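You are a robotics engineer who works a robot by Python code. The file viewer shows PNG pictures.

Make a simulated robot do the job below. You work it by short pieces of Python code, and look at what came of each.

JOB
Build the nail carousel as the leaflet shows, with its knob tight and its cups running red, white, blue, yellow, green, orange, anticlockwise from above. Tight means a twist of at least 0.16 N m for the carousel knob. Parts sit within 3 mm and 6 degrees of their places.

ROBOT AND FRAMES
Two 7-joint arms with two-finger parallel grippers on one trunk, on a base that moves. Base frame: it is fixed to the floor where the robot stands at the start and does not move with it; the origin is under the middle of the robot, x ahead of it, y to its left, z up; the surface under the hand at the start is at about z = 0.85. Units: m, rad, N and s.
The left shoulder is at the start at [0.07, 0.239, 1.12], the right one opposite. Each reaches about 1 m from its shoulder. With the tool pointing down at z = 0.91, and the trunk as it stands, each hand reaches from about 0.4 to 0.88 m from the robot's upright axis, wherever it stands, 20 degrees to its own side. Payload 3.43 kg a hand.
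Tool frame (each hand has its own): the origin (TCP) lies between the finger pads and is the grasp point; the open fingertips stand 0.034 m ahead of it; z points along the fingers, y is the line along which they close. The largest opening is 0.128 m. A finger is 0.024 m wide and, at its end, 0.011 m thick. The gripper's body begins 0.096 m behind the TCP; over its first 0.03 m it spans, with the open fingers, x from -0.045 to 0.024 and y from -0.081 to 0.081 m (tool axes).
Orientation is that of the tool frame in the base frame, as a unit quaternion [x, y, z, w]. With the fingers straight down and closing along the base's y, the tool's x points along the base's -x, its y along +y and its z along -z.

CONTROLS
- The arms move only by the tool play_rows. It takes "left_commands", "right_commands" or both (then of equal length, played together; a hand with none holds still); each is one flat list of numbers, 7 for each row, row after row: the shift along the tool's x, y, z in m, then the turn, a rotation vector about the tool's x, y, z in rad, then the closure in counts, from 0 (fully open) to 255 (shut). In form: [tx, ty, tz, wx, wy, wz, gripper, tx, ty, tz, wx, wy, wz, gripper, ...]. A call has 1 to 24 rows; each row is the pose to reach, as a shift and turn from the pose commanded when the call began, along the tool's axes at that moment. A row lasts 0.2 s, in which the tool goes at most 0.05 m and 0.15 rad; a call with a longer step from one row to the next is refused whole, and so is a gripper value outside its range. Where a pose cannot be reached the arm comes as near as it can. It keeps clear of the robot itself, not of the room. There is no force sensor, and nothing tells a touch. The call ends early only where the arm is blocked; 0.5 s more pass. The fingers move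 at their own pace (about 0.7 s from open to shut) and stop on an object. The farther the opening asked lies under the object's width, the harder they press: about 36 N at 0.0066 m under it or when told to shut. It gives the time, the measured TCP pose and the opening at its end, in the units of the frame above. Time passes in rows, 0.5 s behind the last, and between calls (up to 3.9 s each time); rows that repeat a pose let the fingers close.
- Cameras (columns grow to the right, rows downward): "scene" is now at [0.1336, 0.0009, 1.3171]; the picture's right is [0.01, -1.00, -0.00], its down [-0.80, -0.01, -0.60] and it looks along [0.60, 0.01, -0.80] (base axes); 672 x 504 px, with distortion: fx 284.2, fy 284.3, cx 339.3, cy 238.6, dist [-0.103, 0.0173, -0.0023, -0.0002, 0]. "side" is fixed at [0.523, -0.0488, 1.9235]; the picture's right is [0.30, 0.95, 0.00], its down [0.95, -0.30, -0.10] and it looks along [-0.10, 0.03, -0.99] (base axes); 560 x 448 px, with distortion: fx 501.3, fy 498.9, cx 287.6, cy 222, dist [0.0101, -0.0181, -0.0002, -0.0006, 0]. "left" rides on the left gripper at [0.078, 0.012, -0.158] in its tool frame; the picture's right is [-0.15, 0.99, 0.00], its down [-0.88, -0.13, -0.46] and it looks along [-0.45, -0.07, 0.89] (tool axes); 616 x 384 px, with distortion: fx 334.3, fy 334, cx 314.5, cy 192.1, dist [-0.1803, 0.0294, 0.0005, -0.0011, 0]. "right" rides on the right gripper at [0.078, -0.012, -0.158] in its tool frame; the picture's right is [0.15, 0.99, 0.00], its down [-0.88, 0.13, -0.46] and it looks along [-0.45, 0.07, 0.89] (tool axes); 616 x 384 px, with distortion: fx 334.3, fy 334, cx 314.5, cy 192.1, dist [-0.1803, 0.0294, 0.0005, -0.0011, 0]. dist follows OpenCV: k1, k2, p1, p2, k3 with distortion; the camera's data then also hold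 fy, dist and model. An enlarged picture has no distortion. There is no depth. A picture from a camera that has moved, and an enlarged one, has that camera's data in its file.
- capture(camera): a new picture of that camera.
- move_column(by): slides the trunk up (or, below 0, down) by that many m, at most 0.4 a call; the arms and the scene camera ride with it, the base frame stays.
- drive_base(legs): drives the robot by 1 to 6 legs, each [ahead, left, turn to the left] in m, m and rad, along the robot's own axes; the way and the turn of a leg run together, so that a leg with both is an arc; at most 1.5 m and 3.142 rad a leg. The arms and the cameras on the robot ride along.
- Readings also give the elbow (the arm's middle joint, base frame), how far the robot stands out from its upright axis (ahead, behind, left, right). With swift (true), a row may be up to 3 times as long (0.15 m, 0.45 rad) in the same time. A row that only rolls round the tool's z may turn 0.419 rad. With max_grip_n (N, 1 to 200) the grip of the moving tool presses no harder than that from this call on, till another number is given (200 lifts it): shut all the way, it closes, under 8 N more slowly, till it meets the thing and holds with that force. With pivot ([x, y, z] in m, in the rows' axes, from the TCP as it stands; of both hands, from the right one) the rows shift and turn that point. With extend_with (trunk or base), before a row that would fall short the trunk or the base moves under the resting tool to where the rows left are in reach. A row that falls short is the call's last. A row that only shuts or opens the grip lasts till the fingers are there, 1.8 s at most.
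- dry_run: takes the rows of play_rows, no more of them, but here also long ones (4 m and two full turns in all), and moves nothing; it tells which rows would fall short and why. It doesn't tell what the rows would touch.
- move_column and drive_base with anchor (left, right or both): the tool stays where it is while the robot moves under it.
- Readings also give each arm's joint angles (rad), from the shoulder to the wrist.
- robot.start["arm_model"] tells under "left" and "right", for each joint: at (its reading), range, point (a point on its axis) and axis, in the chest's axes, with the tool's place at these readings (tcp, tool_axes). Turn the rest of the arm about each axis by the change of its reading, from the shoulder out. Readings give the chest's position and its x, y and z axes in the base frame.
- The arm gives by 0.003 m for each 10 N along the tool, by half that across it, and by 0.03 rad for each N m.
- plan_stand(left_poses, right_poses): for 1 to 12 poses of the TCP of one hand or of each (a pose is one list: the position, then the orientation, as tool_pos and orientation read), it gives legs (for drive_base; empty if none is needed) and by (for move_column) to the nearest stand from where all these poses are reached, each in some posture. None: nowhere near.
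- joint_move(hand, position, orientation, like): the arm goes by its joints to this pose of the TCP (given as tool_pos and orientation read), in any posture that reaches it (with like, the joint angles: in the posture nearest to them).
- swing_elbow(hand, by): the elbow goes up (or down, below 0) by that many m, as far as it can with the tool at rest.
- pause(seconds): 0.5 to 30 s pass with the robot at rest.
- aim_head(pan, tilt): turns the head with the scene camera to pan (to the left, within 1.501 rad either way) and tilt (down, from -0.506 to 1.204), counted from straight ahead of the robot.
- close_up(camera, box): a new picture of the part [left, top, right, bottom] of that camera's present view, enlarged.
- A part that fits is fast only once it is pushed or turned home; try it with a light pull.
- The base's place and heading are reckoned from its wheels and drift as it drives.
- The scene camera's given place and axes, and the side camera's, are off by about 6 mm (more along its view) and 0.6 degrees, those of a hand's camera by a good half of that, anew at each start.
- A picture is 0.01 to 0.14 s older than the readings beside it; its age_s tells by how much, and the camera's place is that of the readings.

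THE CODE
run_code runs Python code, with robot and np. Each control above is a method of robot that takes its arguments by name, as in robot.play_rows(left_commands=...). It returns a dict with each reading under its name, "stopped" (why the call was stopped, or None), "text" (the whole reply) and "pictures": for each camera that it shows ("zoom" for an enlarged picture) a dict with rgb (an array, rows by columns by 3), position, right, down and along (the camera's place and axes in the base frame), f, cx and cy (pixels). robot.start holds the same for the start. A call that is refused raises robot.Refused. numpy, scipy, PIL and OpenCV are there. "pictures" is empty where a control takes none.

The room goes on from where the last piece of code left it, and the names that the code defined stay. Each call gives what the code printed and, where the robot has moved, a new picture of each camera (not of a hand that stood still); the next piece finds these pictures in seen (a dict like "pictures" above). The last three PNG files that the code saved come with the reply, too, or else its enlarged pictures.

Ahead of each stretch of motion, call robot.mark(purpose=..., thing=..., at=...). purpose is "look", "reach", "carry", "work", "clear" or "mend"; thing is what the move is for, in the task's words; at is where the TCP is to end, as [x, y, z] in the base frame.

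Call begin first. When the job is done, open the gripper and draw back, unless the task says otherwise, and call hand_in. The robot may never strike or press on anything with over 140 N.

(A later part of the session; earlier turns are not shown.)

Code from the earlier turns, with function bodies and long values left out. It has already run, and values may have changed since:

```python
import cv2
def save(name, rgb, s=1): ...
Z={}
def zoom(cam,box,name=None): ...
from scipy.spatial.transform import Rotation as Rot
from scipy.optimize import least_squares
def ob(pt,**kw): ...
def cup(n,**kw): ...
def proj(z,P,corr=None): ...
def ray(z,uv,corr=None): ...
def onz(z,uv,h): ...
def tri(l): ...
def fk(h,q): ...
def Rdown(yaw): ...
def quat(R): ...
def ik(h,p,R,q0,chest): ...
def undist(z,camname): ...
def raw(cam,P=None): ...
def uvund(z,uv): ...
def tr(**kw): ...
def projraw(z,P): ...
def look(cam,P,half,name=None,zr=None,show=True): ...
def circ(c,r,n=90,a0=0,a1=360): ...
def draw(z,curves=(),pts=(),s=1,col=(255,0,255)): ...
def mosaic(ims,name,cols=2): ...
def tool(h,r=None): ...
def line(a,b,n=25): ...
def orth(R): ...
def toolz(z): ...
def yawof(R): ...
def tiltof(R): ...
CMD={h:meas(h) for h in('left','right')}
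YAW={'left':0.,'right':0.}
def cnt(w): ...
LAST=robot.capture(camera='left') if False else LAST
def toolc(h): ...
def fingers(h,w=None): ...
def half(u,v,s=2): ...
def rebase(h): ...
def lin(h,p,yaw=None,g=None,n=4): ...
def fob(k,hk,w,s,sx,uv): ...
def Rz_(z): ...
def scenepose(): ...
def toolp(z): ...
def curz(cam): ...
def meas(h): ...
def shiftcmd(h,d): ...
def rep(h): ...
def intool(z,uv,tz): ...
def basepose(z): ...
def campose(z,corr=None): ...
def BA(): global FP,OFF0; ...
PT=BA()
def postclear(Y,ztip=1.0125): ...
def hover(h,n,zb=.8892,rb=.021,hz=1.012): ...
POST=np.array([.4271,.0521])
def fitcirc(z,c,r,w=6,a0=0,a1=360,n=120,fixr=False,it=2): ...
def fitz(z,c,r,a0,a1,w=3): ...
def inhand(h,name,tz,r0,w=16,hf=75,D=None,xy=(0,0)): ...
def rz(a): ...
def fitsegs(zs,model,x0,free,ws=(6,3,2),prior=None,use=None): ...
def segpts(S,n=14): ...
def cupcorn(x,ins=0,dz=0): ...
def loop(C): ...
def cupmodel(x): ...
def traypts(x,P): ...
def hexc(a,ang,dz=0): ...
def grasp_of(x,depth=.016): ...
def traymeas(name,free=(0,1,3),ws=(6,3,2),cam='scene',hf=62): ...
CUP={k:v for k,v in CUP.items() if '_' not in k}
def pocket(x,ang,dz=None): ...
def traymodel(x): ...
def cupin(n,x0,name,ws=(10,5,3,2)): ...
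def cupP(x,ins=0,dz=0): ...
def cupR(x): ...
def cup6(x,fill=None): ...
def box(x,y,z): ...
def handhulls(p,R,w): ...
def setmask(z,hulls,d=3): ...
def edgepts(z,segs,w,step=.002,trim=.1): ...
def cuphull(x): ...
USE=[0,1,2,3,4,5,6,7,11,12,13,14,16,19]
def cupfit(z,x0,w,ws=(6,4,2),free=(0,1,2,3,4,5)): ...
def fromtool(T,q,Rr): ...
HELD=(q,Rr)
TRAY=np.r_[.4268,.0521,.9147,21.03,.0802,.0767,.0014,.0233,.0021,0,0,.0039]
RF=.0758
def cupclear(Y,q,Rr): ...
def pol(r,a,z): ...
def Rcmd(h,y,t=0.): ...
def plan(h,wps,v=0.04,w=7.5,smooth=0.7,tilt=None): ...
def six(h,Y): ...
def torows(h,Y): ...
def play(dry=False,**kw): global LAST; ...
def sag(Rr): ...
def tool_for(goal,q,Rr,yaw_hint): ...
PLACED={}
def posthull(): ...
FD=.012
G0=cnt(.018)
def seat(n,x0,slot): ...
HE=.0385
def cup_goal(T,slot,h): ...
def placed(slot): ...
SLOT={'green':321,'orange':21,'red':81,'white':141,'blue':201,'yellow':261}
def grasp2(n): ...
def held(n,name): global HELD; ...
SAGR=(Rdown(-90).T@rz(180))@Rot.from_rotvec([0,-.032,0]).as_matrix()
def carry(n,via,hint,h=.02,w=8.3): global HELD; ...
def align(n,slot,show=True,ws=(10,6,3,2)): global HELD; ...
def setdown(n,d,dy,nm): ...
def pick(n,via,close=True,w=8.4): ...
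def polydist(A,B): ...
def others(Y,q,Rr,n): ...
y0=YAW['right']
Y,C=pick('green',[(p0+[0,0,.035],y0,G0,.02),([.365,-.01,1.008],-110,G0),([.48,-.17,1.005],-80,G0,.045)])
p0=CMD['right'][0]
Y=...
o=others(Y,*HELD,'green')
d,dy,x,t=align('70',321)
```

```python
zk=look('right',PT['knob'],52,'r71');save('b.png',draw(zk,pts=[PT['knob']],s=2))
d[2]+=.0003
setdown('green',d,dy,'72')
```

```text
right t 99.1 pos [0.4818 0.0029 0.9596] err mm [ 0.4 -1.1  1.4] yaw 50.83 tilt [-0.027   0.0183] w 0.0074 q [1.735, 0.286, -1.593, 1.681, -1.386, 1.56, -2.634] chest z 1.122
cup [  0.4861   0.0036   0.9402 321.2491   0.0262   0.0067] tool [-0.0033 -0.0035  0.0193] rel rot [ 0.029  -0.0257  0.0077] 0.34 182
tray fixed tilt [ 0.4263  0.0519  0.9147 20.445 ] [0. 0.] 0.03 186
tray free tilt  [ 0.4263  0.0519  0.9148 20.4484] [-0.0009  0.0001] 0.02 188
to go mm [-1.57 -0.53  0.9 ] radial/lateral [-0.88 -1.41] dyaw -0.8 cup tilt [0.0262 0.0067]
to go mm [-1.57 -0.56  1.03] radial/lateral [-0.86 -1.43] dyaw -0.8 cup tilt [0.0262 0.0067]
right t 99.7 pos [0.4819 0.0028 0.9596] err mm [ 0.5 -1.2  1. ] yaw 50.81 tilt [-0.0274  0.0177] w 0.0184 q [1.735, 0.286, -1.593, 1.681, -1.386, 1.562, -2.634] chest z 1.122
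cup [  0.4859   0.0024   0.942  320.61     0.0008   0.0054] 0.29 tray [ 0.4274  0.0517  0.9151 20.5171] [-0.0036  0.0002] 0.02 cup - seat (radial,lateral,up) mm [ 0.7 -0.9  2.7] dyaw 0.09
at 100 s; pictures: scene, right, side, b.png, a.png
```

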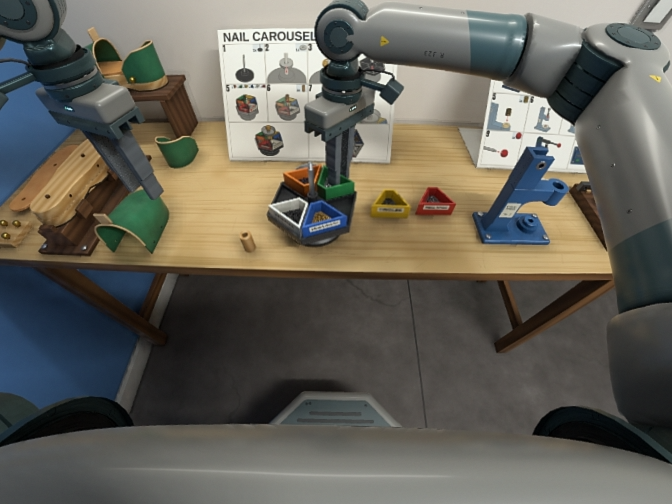

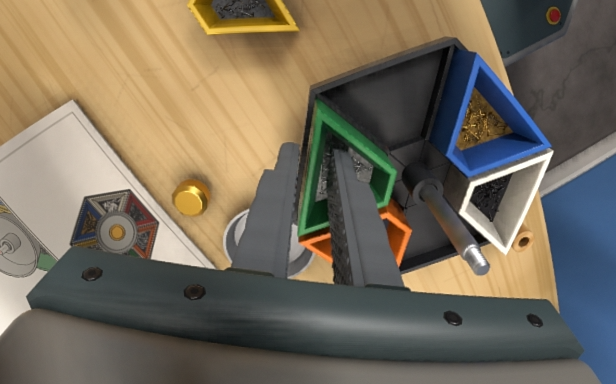

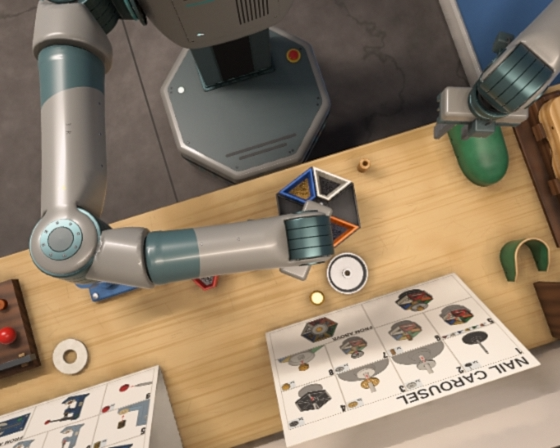

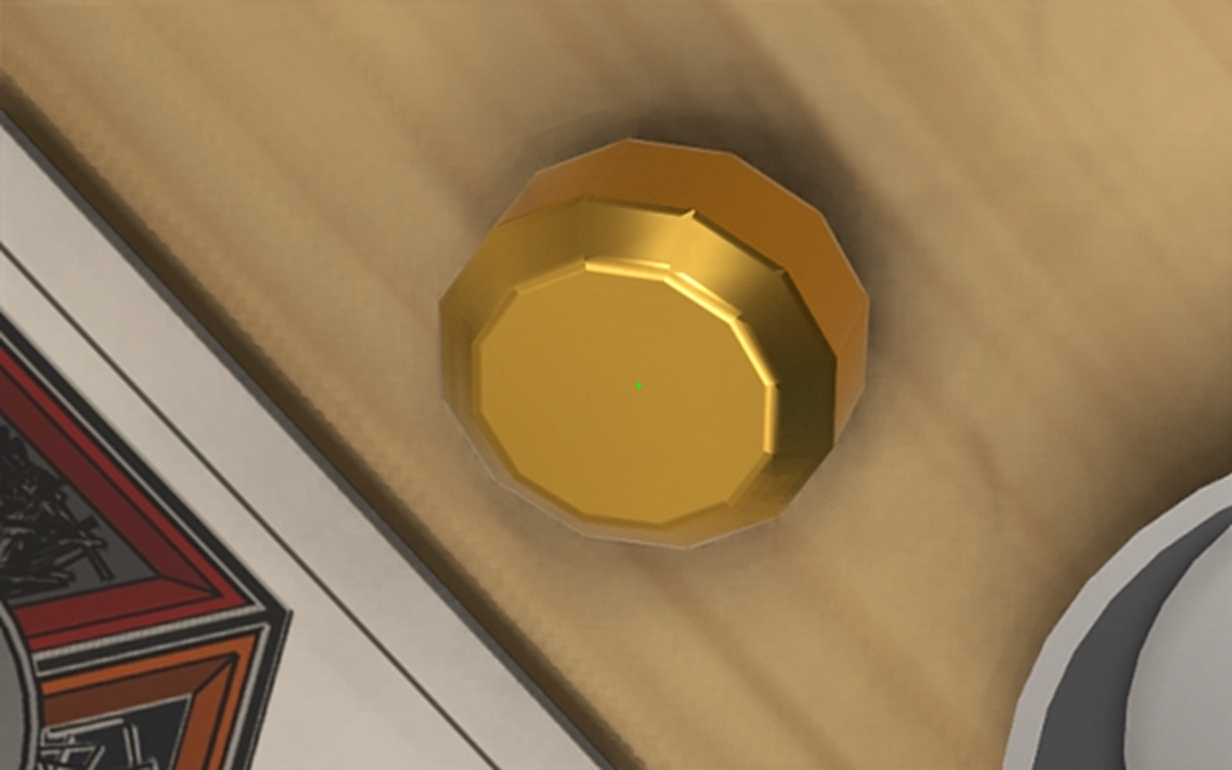

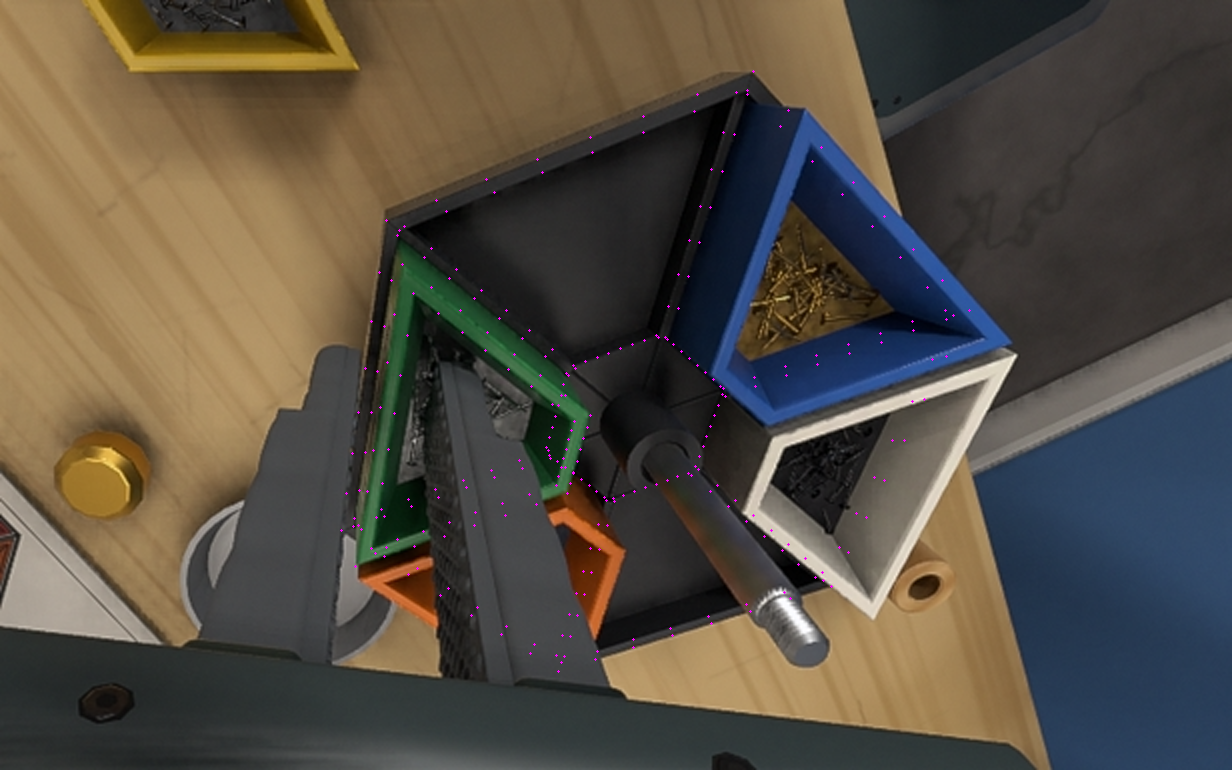

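```python
p0=CMD['right'][0];y0=YAW['right']
Y,C=pick('yellow',[(p0+[0,0,.028],y0,G0,.02),([.478,-.025,1.002],10,G0),([.462,-.085,.99],-60,G0)]);print(len(Y),Y[:,:4].round(3).tolist())
assert 'every row' in play(dry=True,right=Y)
play(right=np.vstack([Y,C]))
x=held('yellow','r73')
OFFS={}
def placedin(T,n):
    o=OFFS.get(n,np.zeros(4));a=T[3]+60*round((SLOT[n]-T[3])/60);return np.r_[traypts(T,[rz(a)@[RF+o[0],o[1],-FD+HE+o[2]]])[0],a+o[3],0,0]
def survey(z,names,extra=(),freez=False):
    occ={k:cuphull(c) for k,c in PLACED.items()}
    setmask(z,list(extra)+posthull()+list(occ.values()),4);t,e,k=fitsegs([z],traymodel,TRAY,[0,1,3],ws=(8,4,2));print('tray',t[:4],e,k);C=[]
    for n in names:
        setmask(z,list(extra)+posthull()[1:],4);x,e,k=fitsegs([z],cup6,placedin(t,n),[0,1,2,3] if freez else [0,1,3],ws=(7,4,2),use=list(range(8)))
        a=t[3]+60*round((SLOT[n]-t[3])/60);g=traypts(t,[rz(a)@[RF,0,-FD+HE]])[0];o=np.r_[(x[:3]-g)@rz(a),(x[3]-a+180)%360-180];print(n,(o[:3]*1e3).round(1),o[3].round(2),e,k);C+=segpts(cup6(x)[:8],8);yield n,o,t,C
z=Z['rt72b']
for n,o,t,C in survey(z,['blue','white','green'],handhulls(*toolp(z),.0184),True): OFFS[n]=o
z=Z['rt68b']
for n,o,t,C in survey(z,['orange'],handhulls(*toolp(z),.0184),True): OFFS[n]=o
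s=look('scene',TRAY[:3]+[0,0,.02],62,'s73')
for n,o,t,C in survey(s,list(PLACED),freez=True): pass
save('b.png',draw(s,C+segpts(traymodel(t)[:6]),s=2));TS=t
```

```text
23 post clearance 0.0405
23 [[0.481, 0.004, 0.968, 50.612], [0.481, 0.003, 0.983, 48.742], [0.481, -0.002, 0.99, 42.333], [0.48, -0.008, 0.993, 34.082], [0.479, -0.014, 0.996, 25.725], [0.479, -0.02, 0.999, 17.369], [0.478, -0.026, 1.001, 9.012], [0.476, -0.033, 1.0, 0.655], [0.474, -0.04, 0.999, -7.702], [0.472, -0.047, 0.998, -16.059], [0.47, -0.054, 0.996, -24.415], [0.468, -0.062, 0.995, -32.772], [0.466, -0.069, 0.993, -41.129], [0.464, -0.076, 0.992, -49.486], [0.462, -0.083, 0.989, -57.843], [0.46, -0.09, 0.984, -66.2], [0.457, -0.096, 0.975, -74.555], [0.455, -0.102, 0.967, -82.742], [0.453, -0.106, 0.954, -88.647], [0.452, -0.108, 0.933, -90.087], [0.452, -0.108, 0.918, -90.145], [0.452, -0.108, 0.908, -90.145], [0.452, -0.108, 0.905, -90.145]]
dry 23 every row is in reach
right t 105.7 pos [ 0.4515 -0.1078  0.9068] err mm [-0.6 -0.2  2. ] yaw -90.16 tilt [ 0.0059 -0.0048] w 0.0077 q [1.866, 0.517, -1.887, 1.958, -1.401, 1.325, -0.185] chest z 1.1184
cup [  0.4478  -0.1079   0.8877 180.1278   0.0094  -0.007 ] tool [-0.0001 -0.0038  0.019 ] rel rot [ 0.0046 -0.0129  0.0051] 0.25 188
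tray [ 0.4275  0.0518  0.9147 20.4975] 0.02 161
blue [-0.2 -0.1 -0.8] -0.18 0.04 203
white [ 0.3  0.9 -0.7] 0.23 0.24 200
green [ 0.8 -1.1  0.9] 0.04 0.24 161
tray [ 0.4262  0.0517  0.9147 19.9853] 0.3 169
orange [ 1.1 -0.7 -0.3] 0.71 0.23 203
tray [ 0.5435  0.0334  0.9147 20.8176] 0.75 174
blue [ 3.5 -0.7  1.2] 0.22 0.42 148
numpy/_core/fromnumeric.py:3860: RuntimeWarning: Mean of empty slice.
  return _methods._mean(a, axis=axis, dtype=dtype,
numpy/_core/_methods.py:144: RuntimeWarning: invalid value encountered in scalar divide
  ret = ret.dtype.type(ret / rcount)
orange [ 1.1 -0.7 -0.3] 0.71 nan 0
white [19.2 19.7 21.5] -0.03 0.54 152
green [ 123582.4  104724.4 -115515.4] 159.01 0.12 203
at 106 s; pictures: scene, right, side, a.png, b.png
```

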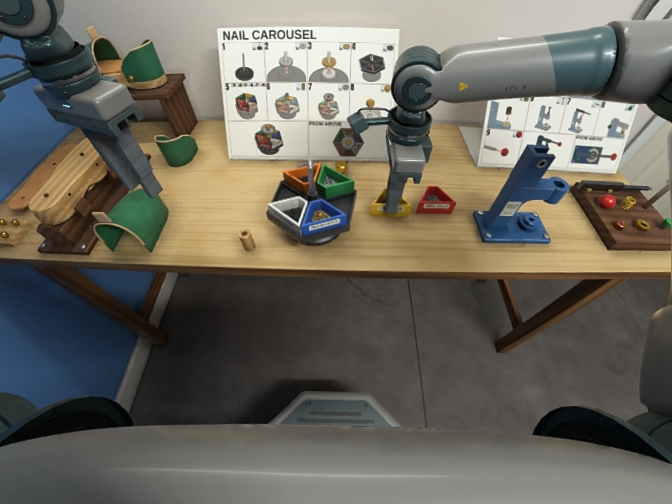

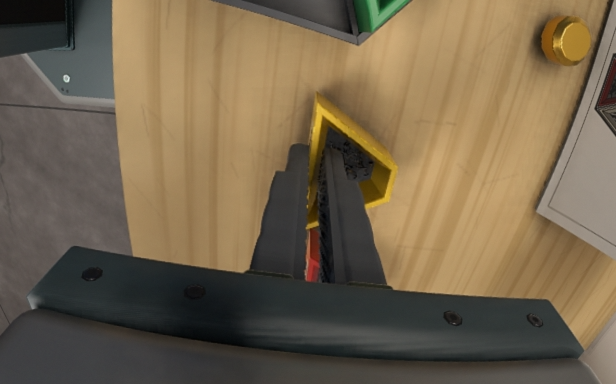

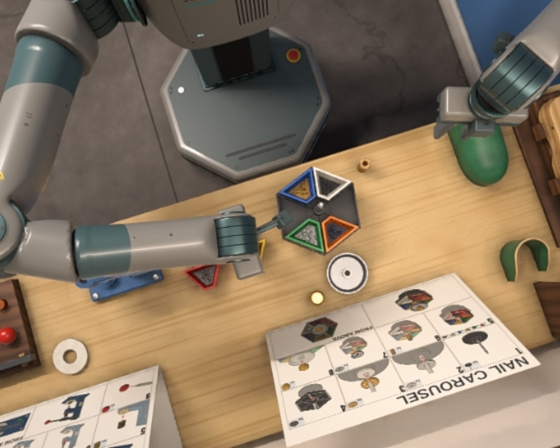

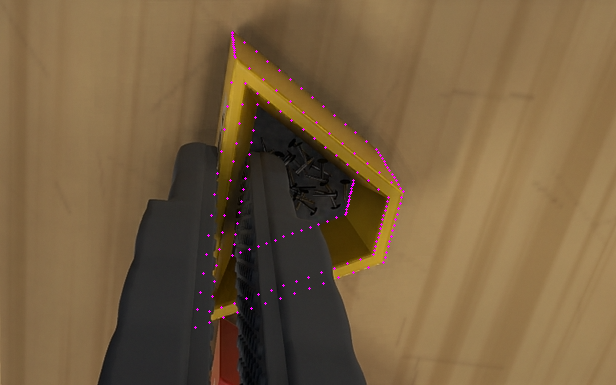

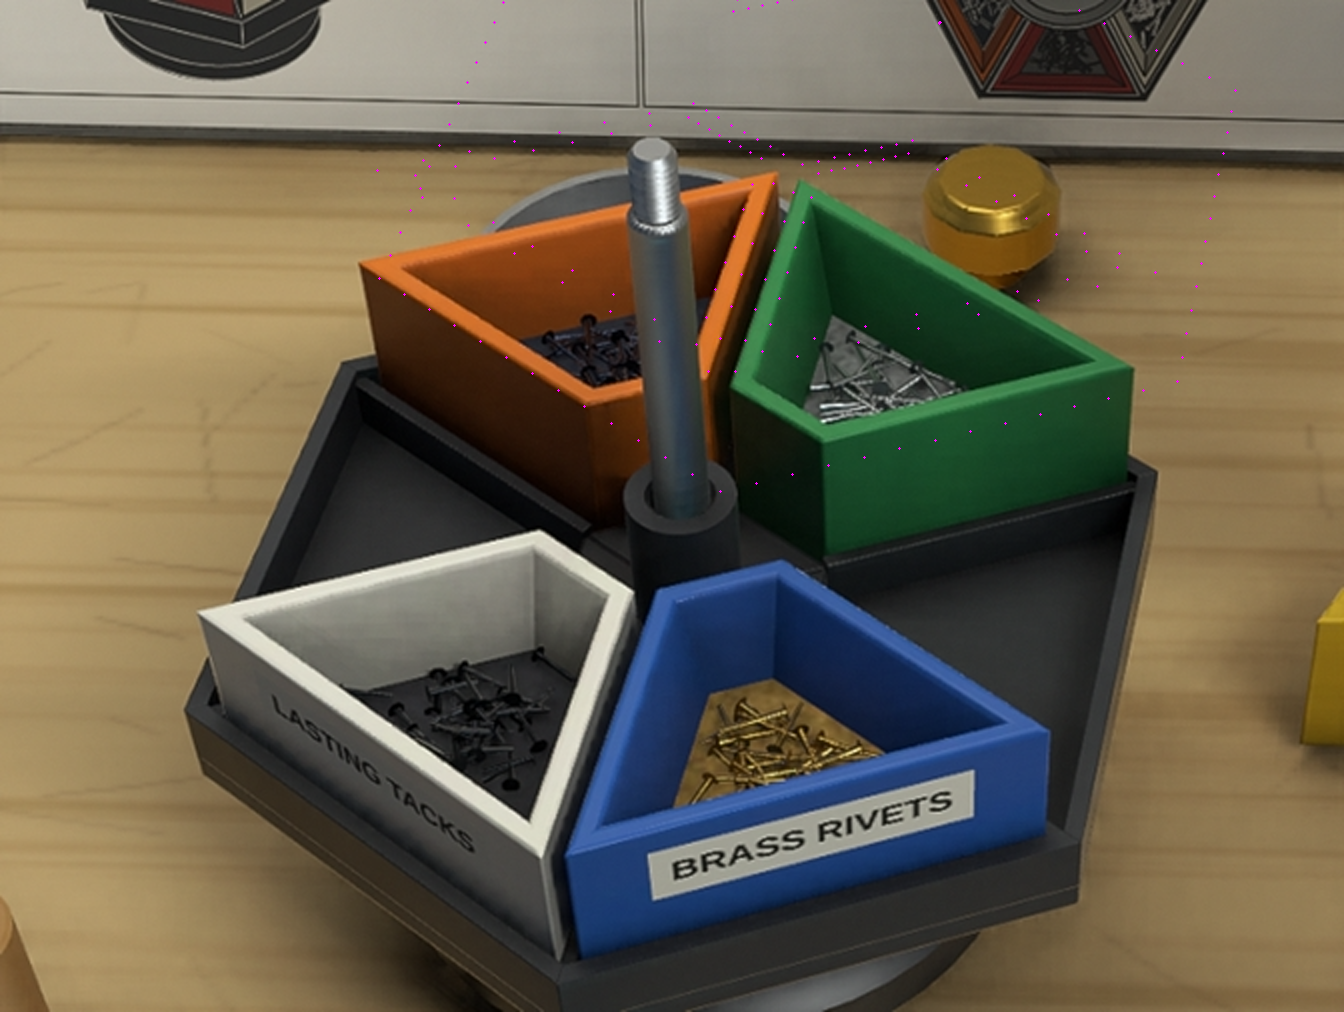

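```python
def fitsegs(zs,model,x0,free,ws=(6,3,2),prior=None,use=None):
    x=np.array(x0,float);free=list(free);sc=np.array([.5 if i==3 else (.001 if i<3 else .005) for i in free]);xr=x[free].copy()
    for w in ws:
        S=model(x);E=[edgepts(z,S,w) for z in zs]
        if use is not None: E=[e[np.isin(e[:,0],use)] for e in E]
        cp=[campose(z) for z in zs];xs=x[free].copy()
        def f(u):
            y=x.copy();y[free]=xs+u*sc;S=np.array(model(y));r=[]
            for z,e,(p,R) in zip(zs,E,cp):
                q=(S-p)@R;U=z['f']*q[...,:2]/q[...,2:]+[z['cx'],z['cy']];i=e[:,0].astype(int);a=U[i,0];t=U[i,1]-a;t/=np.linalg.norm(t,axis=1)[:,None];d=e[:,1:]-a
                r.append(d[:,0]*t[:,1]-d[:,1]*t[:,0])
            if prior is not None: r.append((y[free]-xr)/np.array(prior))
            return np.concatenate(r)
        s=least_squares(f,np.zeros(len(free)),loss='cauchy',f_scale=max(.7,w/4),bounds=(-8,8),diff_step=None);x[free]=xs+s.x*sc
    return x,round(float(np.median(np.abs(s.fun))),2),len(s.fun)
for n,o,t,C in survey(s,list(PLACED),freez=True): pass
save('b.png',draw(s,C+segpts(traymodel(t)[:6]),s=2))
```

```text
tray [ 0.4282  0.0522  0.9147 20.7053] 0.05 153
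blue [ 0.  -0.4 -1.1] -0.02 0.24 203
orange [ 0.6 -0.9 -1.5] 0.19 0.24 163
white [ 0.9  1.2 -0.8] 0.14 0.25 203
green [-0.1 -0.6 -1.1] 0.4 0.22 203
at 106 s; pictures: b.png
```

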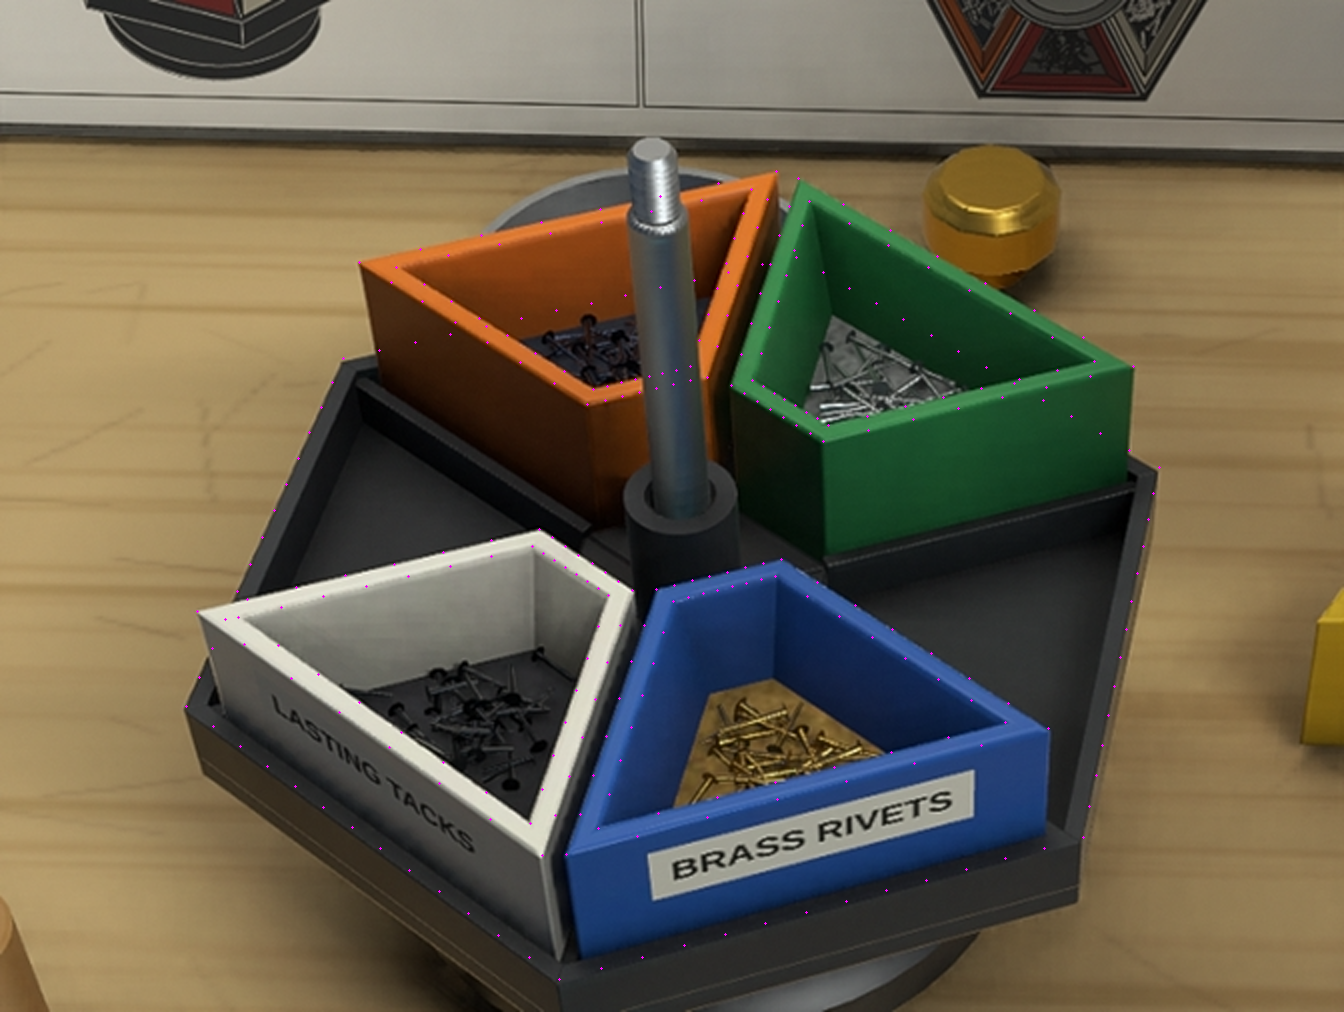

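```python
OFFS={'blue':np.array([-.0001,-.0002,-.0007,-.1]),'orange':np.array([.0006,-.001,-.0006,.15]),'white':np.array([.0003,.0009,-.0006,.2]),'green':np.array([.0006,-.0009,-.0003,.1])}
TRAY[3]=20.55
_edge2=edgepts
def edgepts(z,segs,w,step=.002,trim=.1):
    e=_edge2(z,segs,w,step,trim)
    return e[np.isin(e[:,0],z['use'])] if 'use' in z else e
def fullmodel(T):
    S=traymodel(T)
    for n in PLACED: S+=cup6(placedin(T,n))[:8]
    return S
def trayfit(zt,occ,ws=(10,6,3,2)):
    a=dict(zt,use=list(range(30)));b=dict(zt,use=list(range(30,200)))
    setmask(a,occ+posthull()+[cuphull(placedin(TRAY,n)) for n in PLACED],5);setmask(b,occ+posthull(),5)
    t,e,k=fitsegs([a,b],fullmodel,TRAY,[0,1,2,3],ws=ws,prior=[.01,.01,.001,5]);print('tray+cups',t[:4],e,k)
    t2,e,k=fitsegs([a],traymodel,t,[0,1,3],ws=(3,2));print('tray only',t2[:4],e,k);return t,t2
def align(n,slot,show=True):
    global HELD
    w=LAST['right_grip_width'];T=meas('right');x0=fromtool(T,*HELD)
    z=look('right',cupP(x0).mean(0)-[0,0,.015],140,'r'+n);x,q,Rr=cupfit(z,x0,w,ws=(8,4,2));HELD=(q,Rr)
    zt=look('right',(cupP(x0).mean(0)+TRAY[:3])/2-[0,0,.01],215,'rt'+n);t,t2=trayfit(zt,handhulls(*T,w)+[cuphull(x)])
    for tt in(t2,t):
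        g=cup_goal(tt,slot,0);cb=np.array([-.022,0,-.036]);gb=traypts(tt,[rz(g[3])@[RF-.022,0,-FD+HE-.036]])[0]
        d=gb-(x[:3]+cupR(x)@cb);dy=(g[3]-x[3]+180)%360-180
        print('to go mm',(d*1e3).round(2),'radial/lateral',(d@rz(g[3])*1e3).round(2)[:2],'dyaw',round(dy,2),'cup tilt',x[4:6])
    if show: save('a.png',draw(zt,segpts(fullmodel(t),10)+segpts([cup6(x)[i] for i in USE],8),s=2))
    return d,dy,x,t
def seat(n,x0,slot):
    w=LAST['right_grip_width'];T=meas('right')
    z=look('right',cupP(x0).mean(0)-[0,0,.015],140,'r'+n);setmask(z,handhulls(*T,w));x,e,k=fitsegs([z],cup6,x0,[0,1,2,3,4,5],ws=(10,5,2),use=[0,1,2,3,4,5,6,7,12,13,14])
    zt=look('right',(cupP(x0).mean(0)+TRAY[:3])/2-[0,0,.01],215,'rt'+n);t,_=trayfit(zt,handhulls(*T,w)+[cuphull(x)])
    a=t[3]+60*round((slot-t[3])/60);g=traypts(t,[rz(a)@[RF,0,-FD+HE]])[0];o=np.r_[(x[:3]-g)@rz(a),(x[3]-a+180)%360-180]
    print('cup',x,e,'cup - seat (radial,lateral,up) mm',(o[:3]*1e3).round(1),'dyaw',o[3].round(2))
    OFFS[[k for k in SLOT if SLOT[k]==slot][0]]=np.r_[o[:2],-.0006,o[3]]
    save('a.png',draw(zt,segpts(cup6(x)[:8],8),s=2));return x,t
p0=CMD['right'][0]
Y=carry('yellow',lambda y:[(p0+[0,-.003,.045],-88,255,.02),([.435,-.105,1.01],-55,255,.03),(pol(.11,261,1.014),-18,255,.025),(pol(.085,260.5,1.01),y,255,.02),(pol(.074,260.5,.998),y,255,.012)],-9.5);print(Y)
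o=others(Y,*HELD,'yellow');print(o)
assert min(o.values())>3.5 and cupclear(Y,*HELD)>.012
assert 'every row' in play(dry=True,right=Y)
play(right=Y)
d,dy,x,t=align('74',261)
```

```text
17 cup clear 0.0209 fingers 0.0498
[[  0.4521  -0.1082   0.9143 -89.6937 255.      -0.008 ]
 [  0.452   -0.1094   0.9318 -88.7262 255.      -0.016 ]
 [  0.4509  -0.1099   0.95   -85.8739 255.      -0.024 ]
 [  0.4475  -0.1091   0.9657 -79.188  255.      -0.032 ]
 [  0.4434  -0.1077   0.9805 -71.1483 255.      -0.032 ]
 [  0.4391  -0.1062   0.9951 -63.039  255.      -0.032 ]
 [  0.4346  -0.1027   1.0067 -54.9294 255.      -0.032 ]
 [  0.4294  -0.0942   1.0107 -46.8199 255.      -0.032 ]
 [  0.4239  -0.0837   1.0118 -38.7103 255.      -0.032 ]
 [  0.4185  -0.073    1.0126 -30.6024 255.      -0.032 ]
 [  0.4134  -0.0619   1.0133 -22.5855 255.      -0.032 ]
 [  0.4116  -0.0476   1.0122 -15.3381 255.      -0.032 ]
 [  0.4131  -0.0326   1.0077 -10.6218 255.      -0.032 ]
 [  0.4144  -0.0238   0.9994  -9.498  255.      -0.032 ]
 [  0.4148  -0.0203   0.989   -9.4502 255.      -0.032 ]
 [  0.4148  -0.0197   0.9818  -9.45   255.      -0.032 ]
 [  0.4148  -0.0197   0.9797  -9.45   255.      -0.032 ]]
{'blue': 4.7, 'orange': 30.5, 'white': 30.6, 'green': 4.6, 'tray': 7.7, 'red0': 19.0}
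dry 17 every row is in reach
right t 109.8 pos [ 0.4152 -0.0191  0.9809] err mm [0.4 0.6 1.1] yaw -9.33 tilt [0.0087 0.0303] w 0.0076 q [1.864, 0.37, -1.649, 1.948, -1.321, 1.468, -1.417] chest z 1.1194
cup [  0.4149  -0.0221   0.9617 260.711    0.0622   0.0014] tool [-0.0001 -0.0036  0.019 ] rel rot [ 0.0585 -0.0299  0.0017] 0.28 188
tray+cups [ 0.4272  0.0522  0.9138 20.5925] 0.24 661
tray only [ 0.4263  0.0523  0.9138 20.5854] 0.03 103
to go mm [ -3.08  -0.1  -21.54] radial/lateral [ 0.6  -3.03] dyaw -0.13 cup tilt [0.0622 0.0014]
to go mm [ -2.24  -0.23 -21.54] radial/lateral [ 0.59 -2.18] dyaw -0.12 cup tilt [0.0622 0.0014]
at 110 s; pictures: scene, right, side, a.png
```

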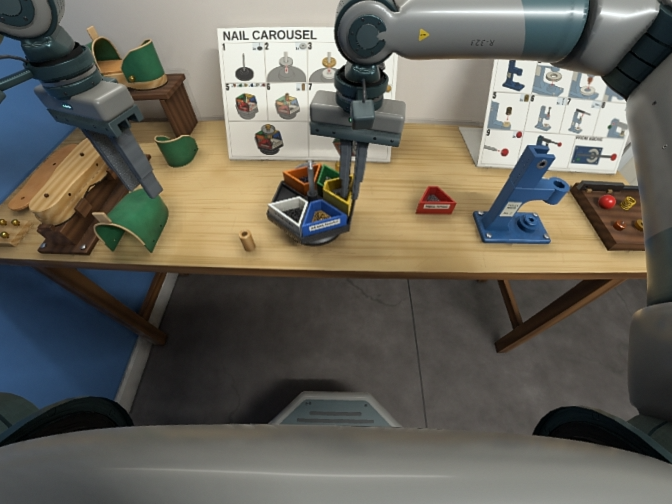

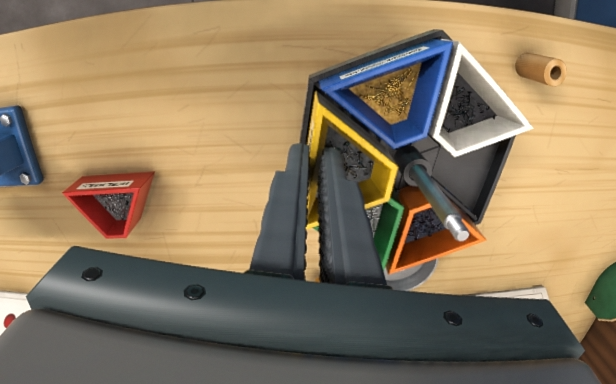

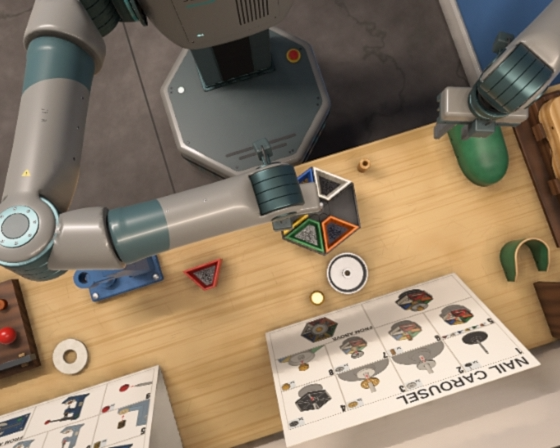

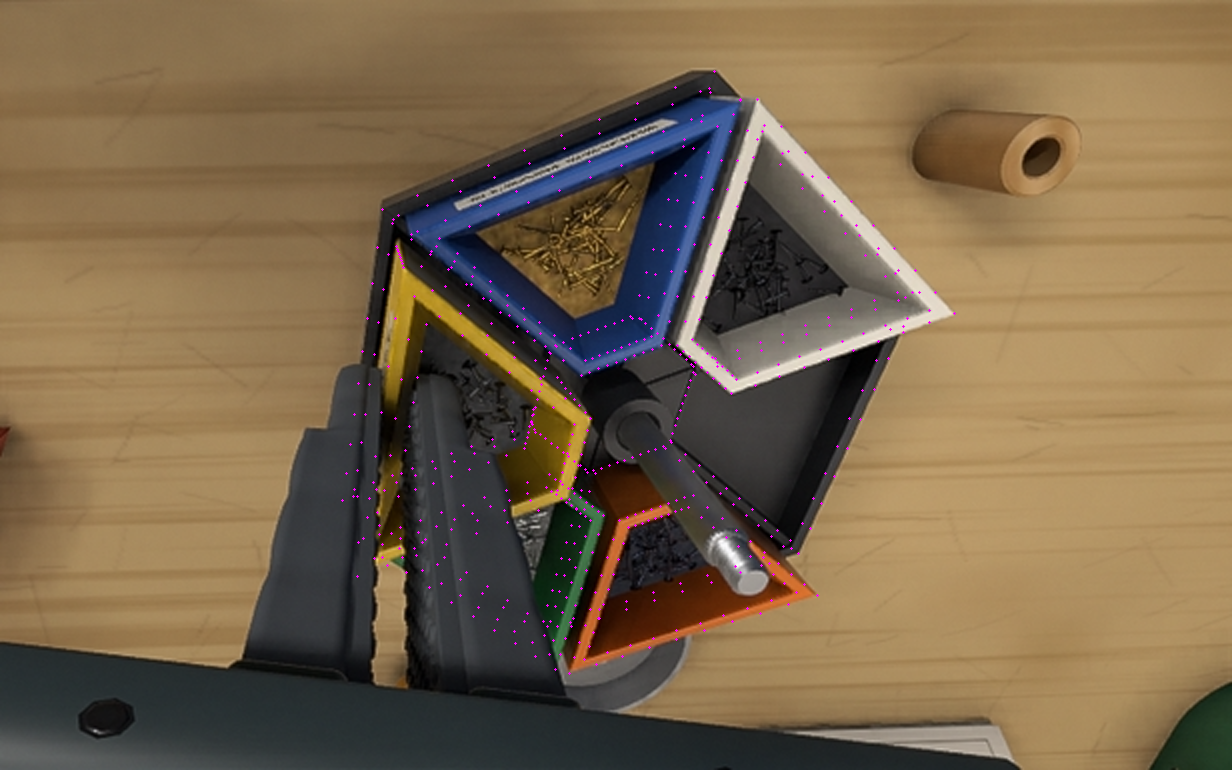

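```python
save('a.png',np.hstack([cv2.resize(Z['r73']['rgb'][0:385,130:450],None,fx=2.5,fy=2.5,interpolation=cv2.INTER_CUBIC),cv2.resize(Z['r74']['rgb'][0:385,130:450],None,fx=2.5,fy=2.5,interpolation=cv2.INTER_CUBIC)]))
s=look('scene',cupP(x).mean(0)-[0,0,.02],40,'s74');x0=x.copy();x0[4]=0
im=draw(s,segpts([cup6(x)[i] for i in(0,1,2,3,11,16,19)]),s=2);save('b.png',im)
save('c.png',draw(Z['r74'],segpts([cup6(x)[i] for i in USE]),s=2))
z=Z['r74'];cupfit(z,x0,.0076,ws=(6,4,2));
```

```text
cup [  0.4143  -0.0223   0.9623 260.5845   0.0052   0.0072] tool [ 0.0004 -0.0038  0.0184] rel rot [ 0.0016 -0.0241 -0.0014] 0.2 187
at 110 s; pictures: a.png, b.png, c.png
```

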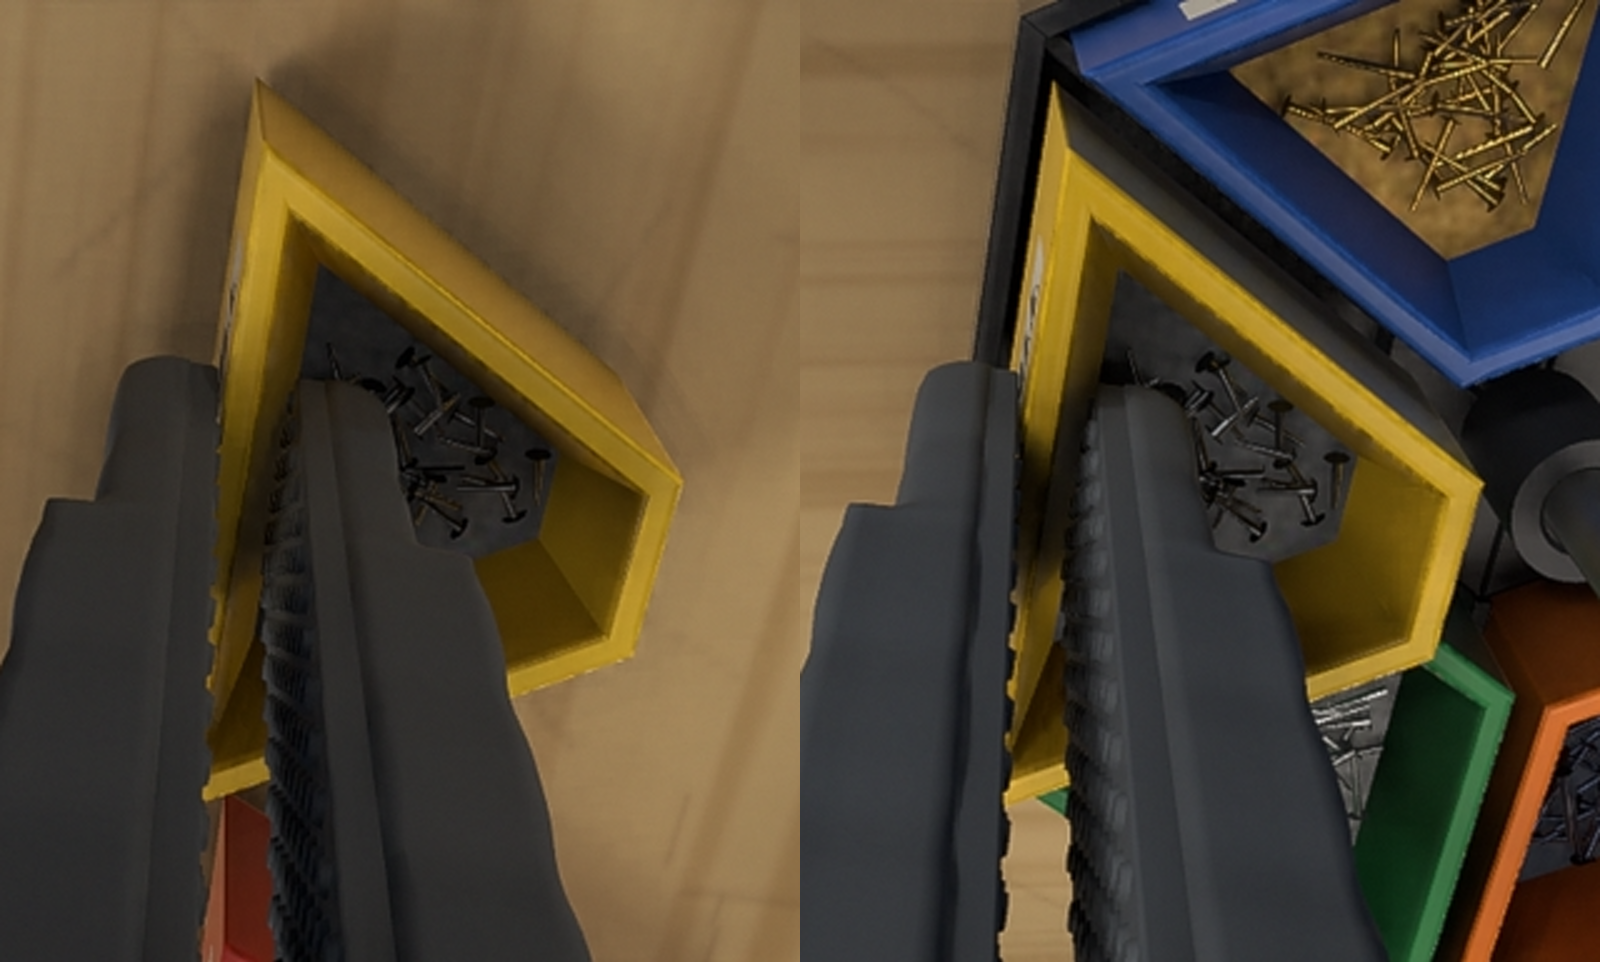

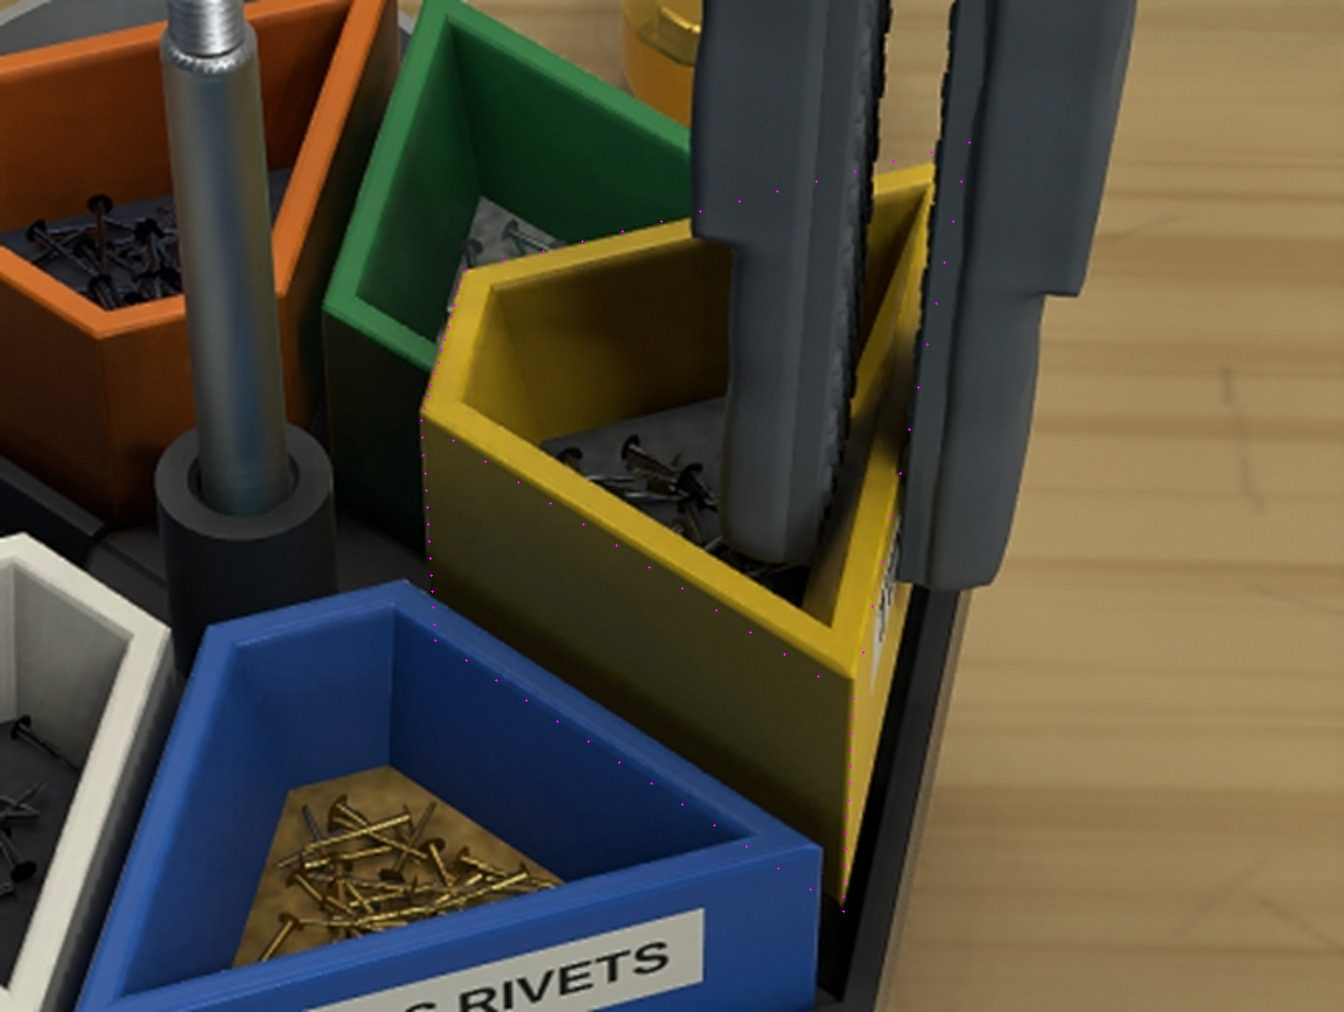

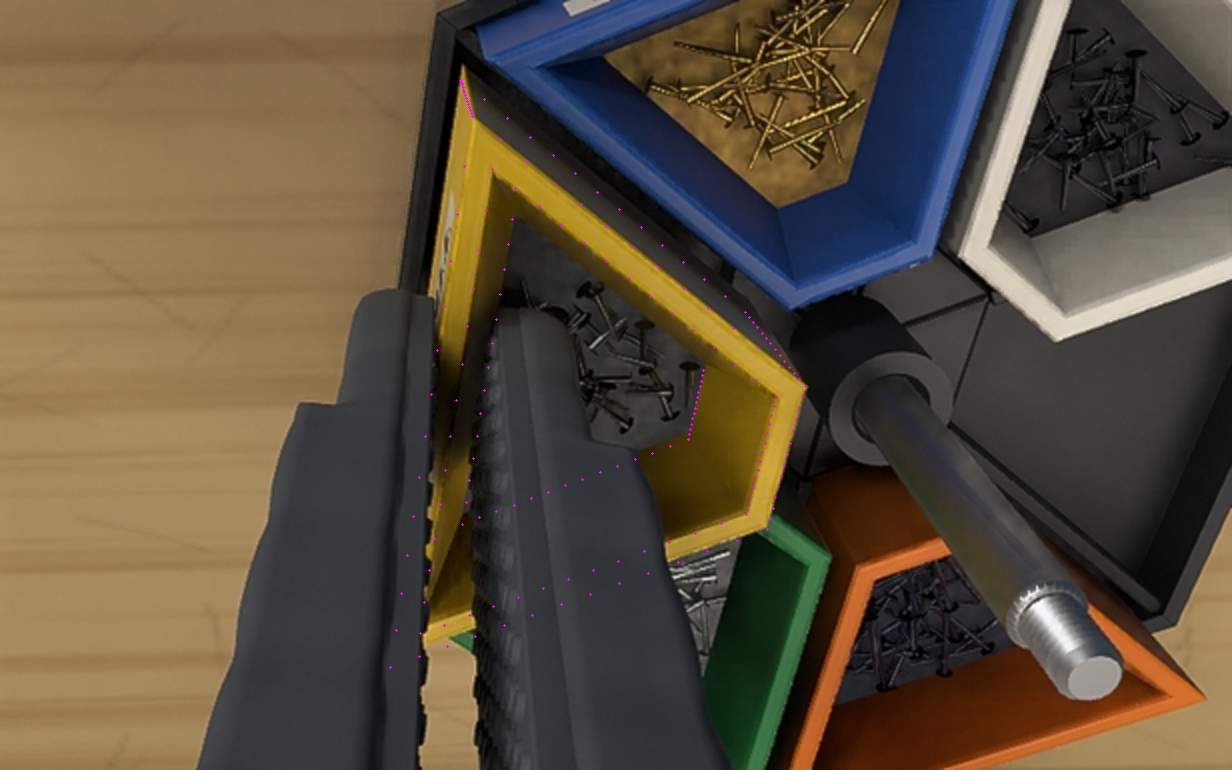

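```python
def cupfit(z,x0,w,ws=(5,3,2),free=(0,1,2,3,4,5)):
    p,R=toolp(z);setmask(z,handhulls(p,R,w))
    x,e,k=fitsegs([z],cup6,x0,[0,1,2,3],ws=(ws[0],3),use=USE);x,e,k=fitsegs([z],cup6,x,list(free),ws=(3,2,2),use=USE)
    q=R.T@(x[:3]-p);Rr=R.T@cupR(x);print('cup',x,'tool',q,'rel rot',Rot.from_matrix((Rdown(-90).T@rz(180)).T@Rr).as_rotvec(),e,k);return x,q,Rr
HELD=(np.array([0,-.0037,.0184]),SAGR)
d,dy,x,t=align('75',261)
zt=Z['rt75'];a=dict(zt);T=toolp(zt);setmask(a,handhulls(*T,.0076)+[cuphull(x)]+posthull()+[cuphull(placedin(t,n)) for n in PLACED],3)
t3,e,k=fitsegs([a],traymodel,t,[0,1,2,3],ws=(3,2,1.5));print('tray z free',t3[:4],e,k)
z=look('right',np.r_[POST,.96],75,'r76');print('hub',fitcirc(z,np.r_[t3[:2],t3[2]+.0228],.01,6),'tip',fitcirc(z,np.r_[POST,1.0122],.003,8))
s=look('scene',TRAY[:3]+[0,0,.02],62,'s75');ts,_=trayfit(s,handhulls(*T,.0076)+[cuphull(x)])
setmask(s,handhulls(*T,.0076));xs,e,k=fitsegs([s],cup6,x,[0,1,3],ws=(5,3,2),use=list(range(8)));print('scene cup',xs,e,k,'rel',(xs[:3]-ts[:3]),'hand rel',x[:3]-t[:3],x[:3]-t3[:3])
```

```text
cup [  0.4143  -0.0223   0.9622 260.6026   0.006    0.0089] tool [ 0.0004 -0.0038  0.0185] rel rot [ 0.0023 -0.0225 -0.001 ] 0.23 187
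tray+cups [ 0.4272  0.0521  0.9138 20.5914] 0.22 632
tray only [ 0.4262  0.0523  0.9138 20.5684] 0.03 102
to go mm [ -0.8   -0.5  -22.11] radial/lateral [ 0.62 -0.7 ] dyaw -0.03 cup tilt [0.006  0.0089]
to go mm [  0.17  -0.66 -22.11] radial/lateral [0.62 0.28] dyaw -0.01 cup tilt [0.006  0.0089]
tray z free [ 0.427   0.052   0.9141 20.5134] 0.03 191
hub (array([0.4272, 0.0525, 0.9369]), np.float64(0.009985045029441903), np.float64(0.022067133650976317)) tip (array([0.4266, 0.0518, 1.0122]), np.float64(0.0029671150336227424), np.float64(0.006910202077002646))
tray+cups [ 0.4279  0.0526  0.914  20.7705] 0.25 703
tray only [ 0.4281  0.0525  0.914  20.8384] 0.23 112
scene cup [  0.4151  -0.022    0.9622 261.0225   0.006    0.0089] 0.28 125 rel [-0.0128 -0.0745  0.0482] hand rel [-0.0128 -0.0744  0.0484] [-0.0127 -0.0743  0.0481]
at 110 s; pictures: a.png
```

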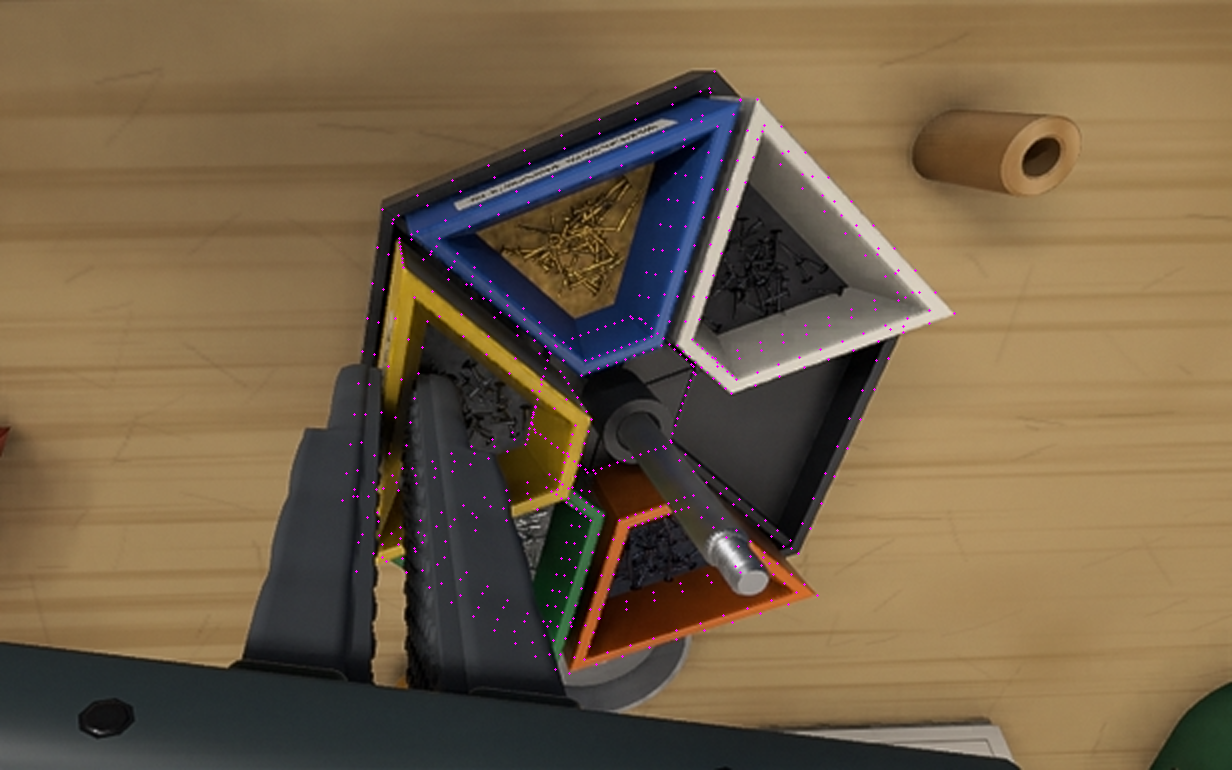

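```python
d=np.array([.0001,-.0006,-.0214])
setdown('yellow',d,0.,'77')
```

```text
right t 111.3 pos [ 0.4148 -0.0204  0.9595] err mm [-0.1 -0.1  1.1] yaw -9.39 tilt [0.0109 0.0301] w 0.0076 q [1.836, 0.372, -1.679, 1.965, -1.361, 1.436, -1.407] chest z 1.1204
cup [  0.4139  -0.0236   0.941  260.4561   0.0027   0.006 ] tool [ 0.0004 -0.0038  0.0183] rel rot [-0.003  -0.0255 -0.0025] 0.24 188
tray+cups [ 0.4275  0.0517  0.9138 20.5769] 0.24 596
tray only [ 0.4254  0.052   0.9138 20.4059] 0.04 91
to go mm [-1.26  0.66 -0.82] radial/lateral [-0.44 -1.35] dyaw -0.05 cup tilt [0.0027 0.006 ]
to go mm [ 1.02  0.31 -0.82] radial/lateral [-0.47  0.95] dyaw 0.12 cup tilt [0.0027 0.006 ]
right t 111.9 pos [ 0.4148 -0.0208  0.9597] err mm [-0.1 -0.6  0.8] yaw -9.35 tilt [0.0086 0.0318] w 0.0184 q [1.834, 0.374, -1.679, 1.965, -1.36, 1.436, -1.408] chest z 1.1205
tray+cups [ 0.4273  0.0525  0.9143 20.5535] 0.25 566
tray only [ 0.4272  0.0526  0.9143 20.5525] 0.02 93
cup [  0.4123  -0.0243   0.942  261.09     0.0318   0.0795] 0.37 cup - seat (radial,lateral,up) mm [ 2.4 -2.2  1.2] dyaw 0.54
at 112 s; pictures: scene, right, side, a.png
```

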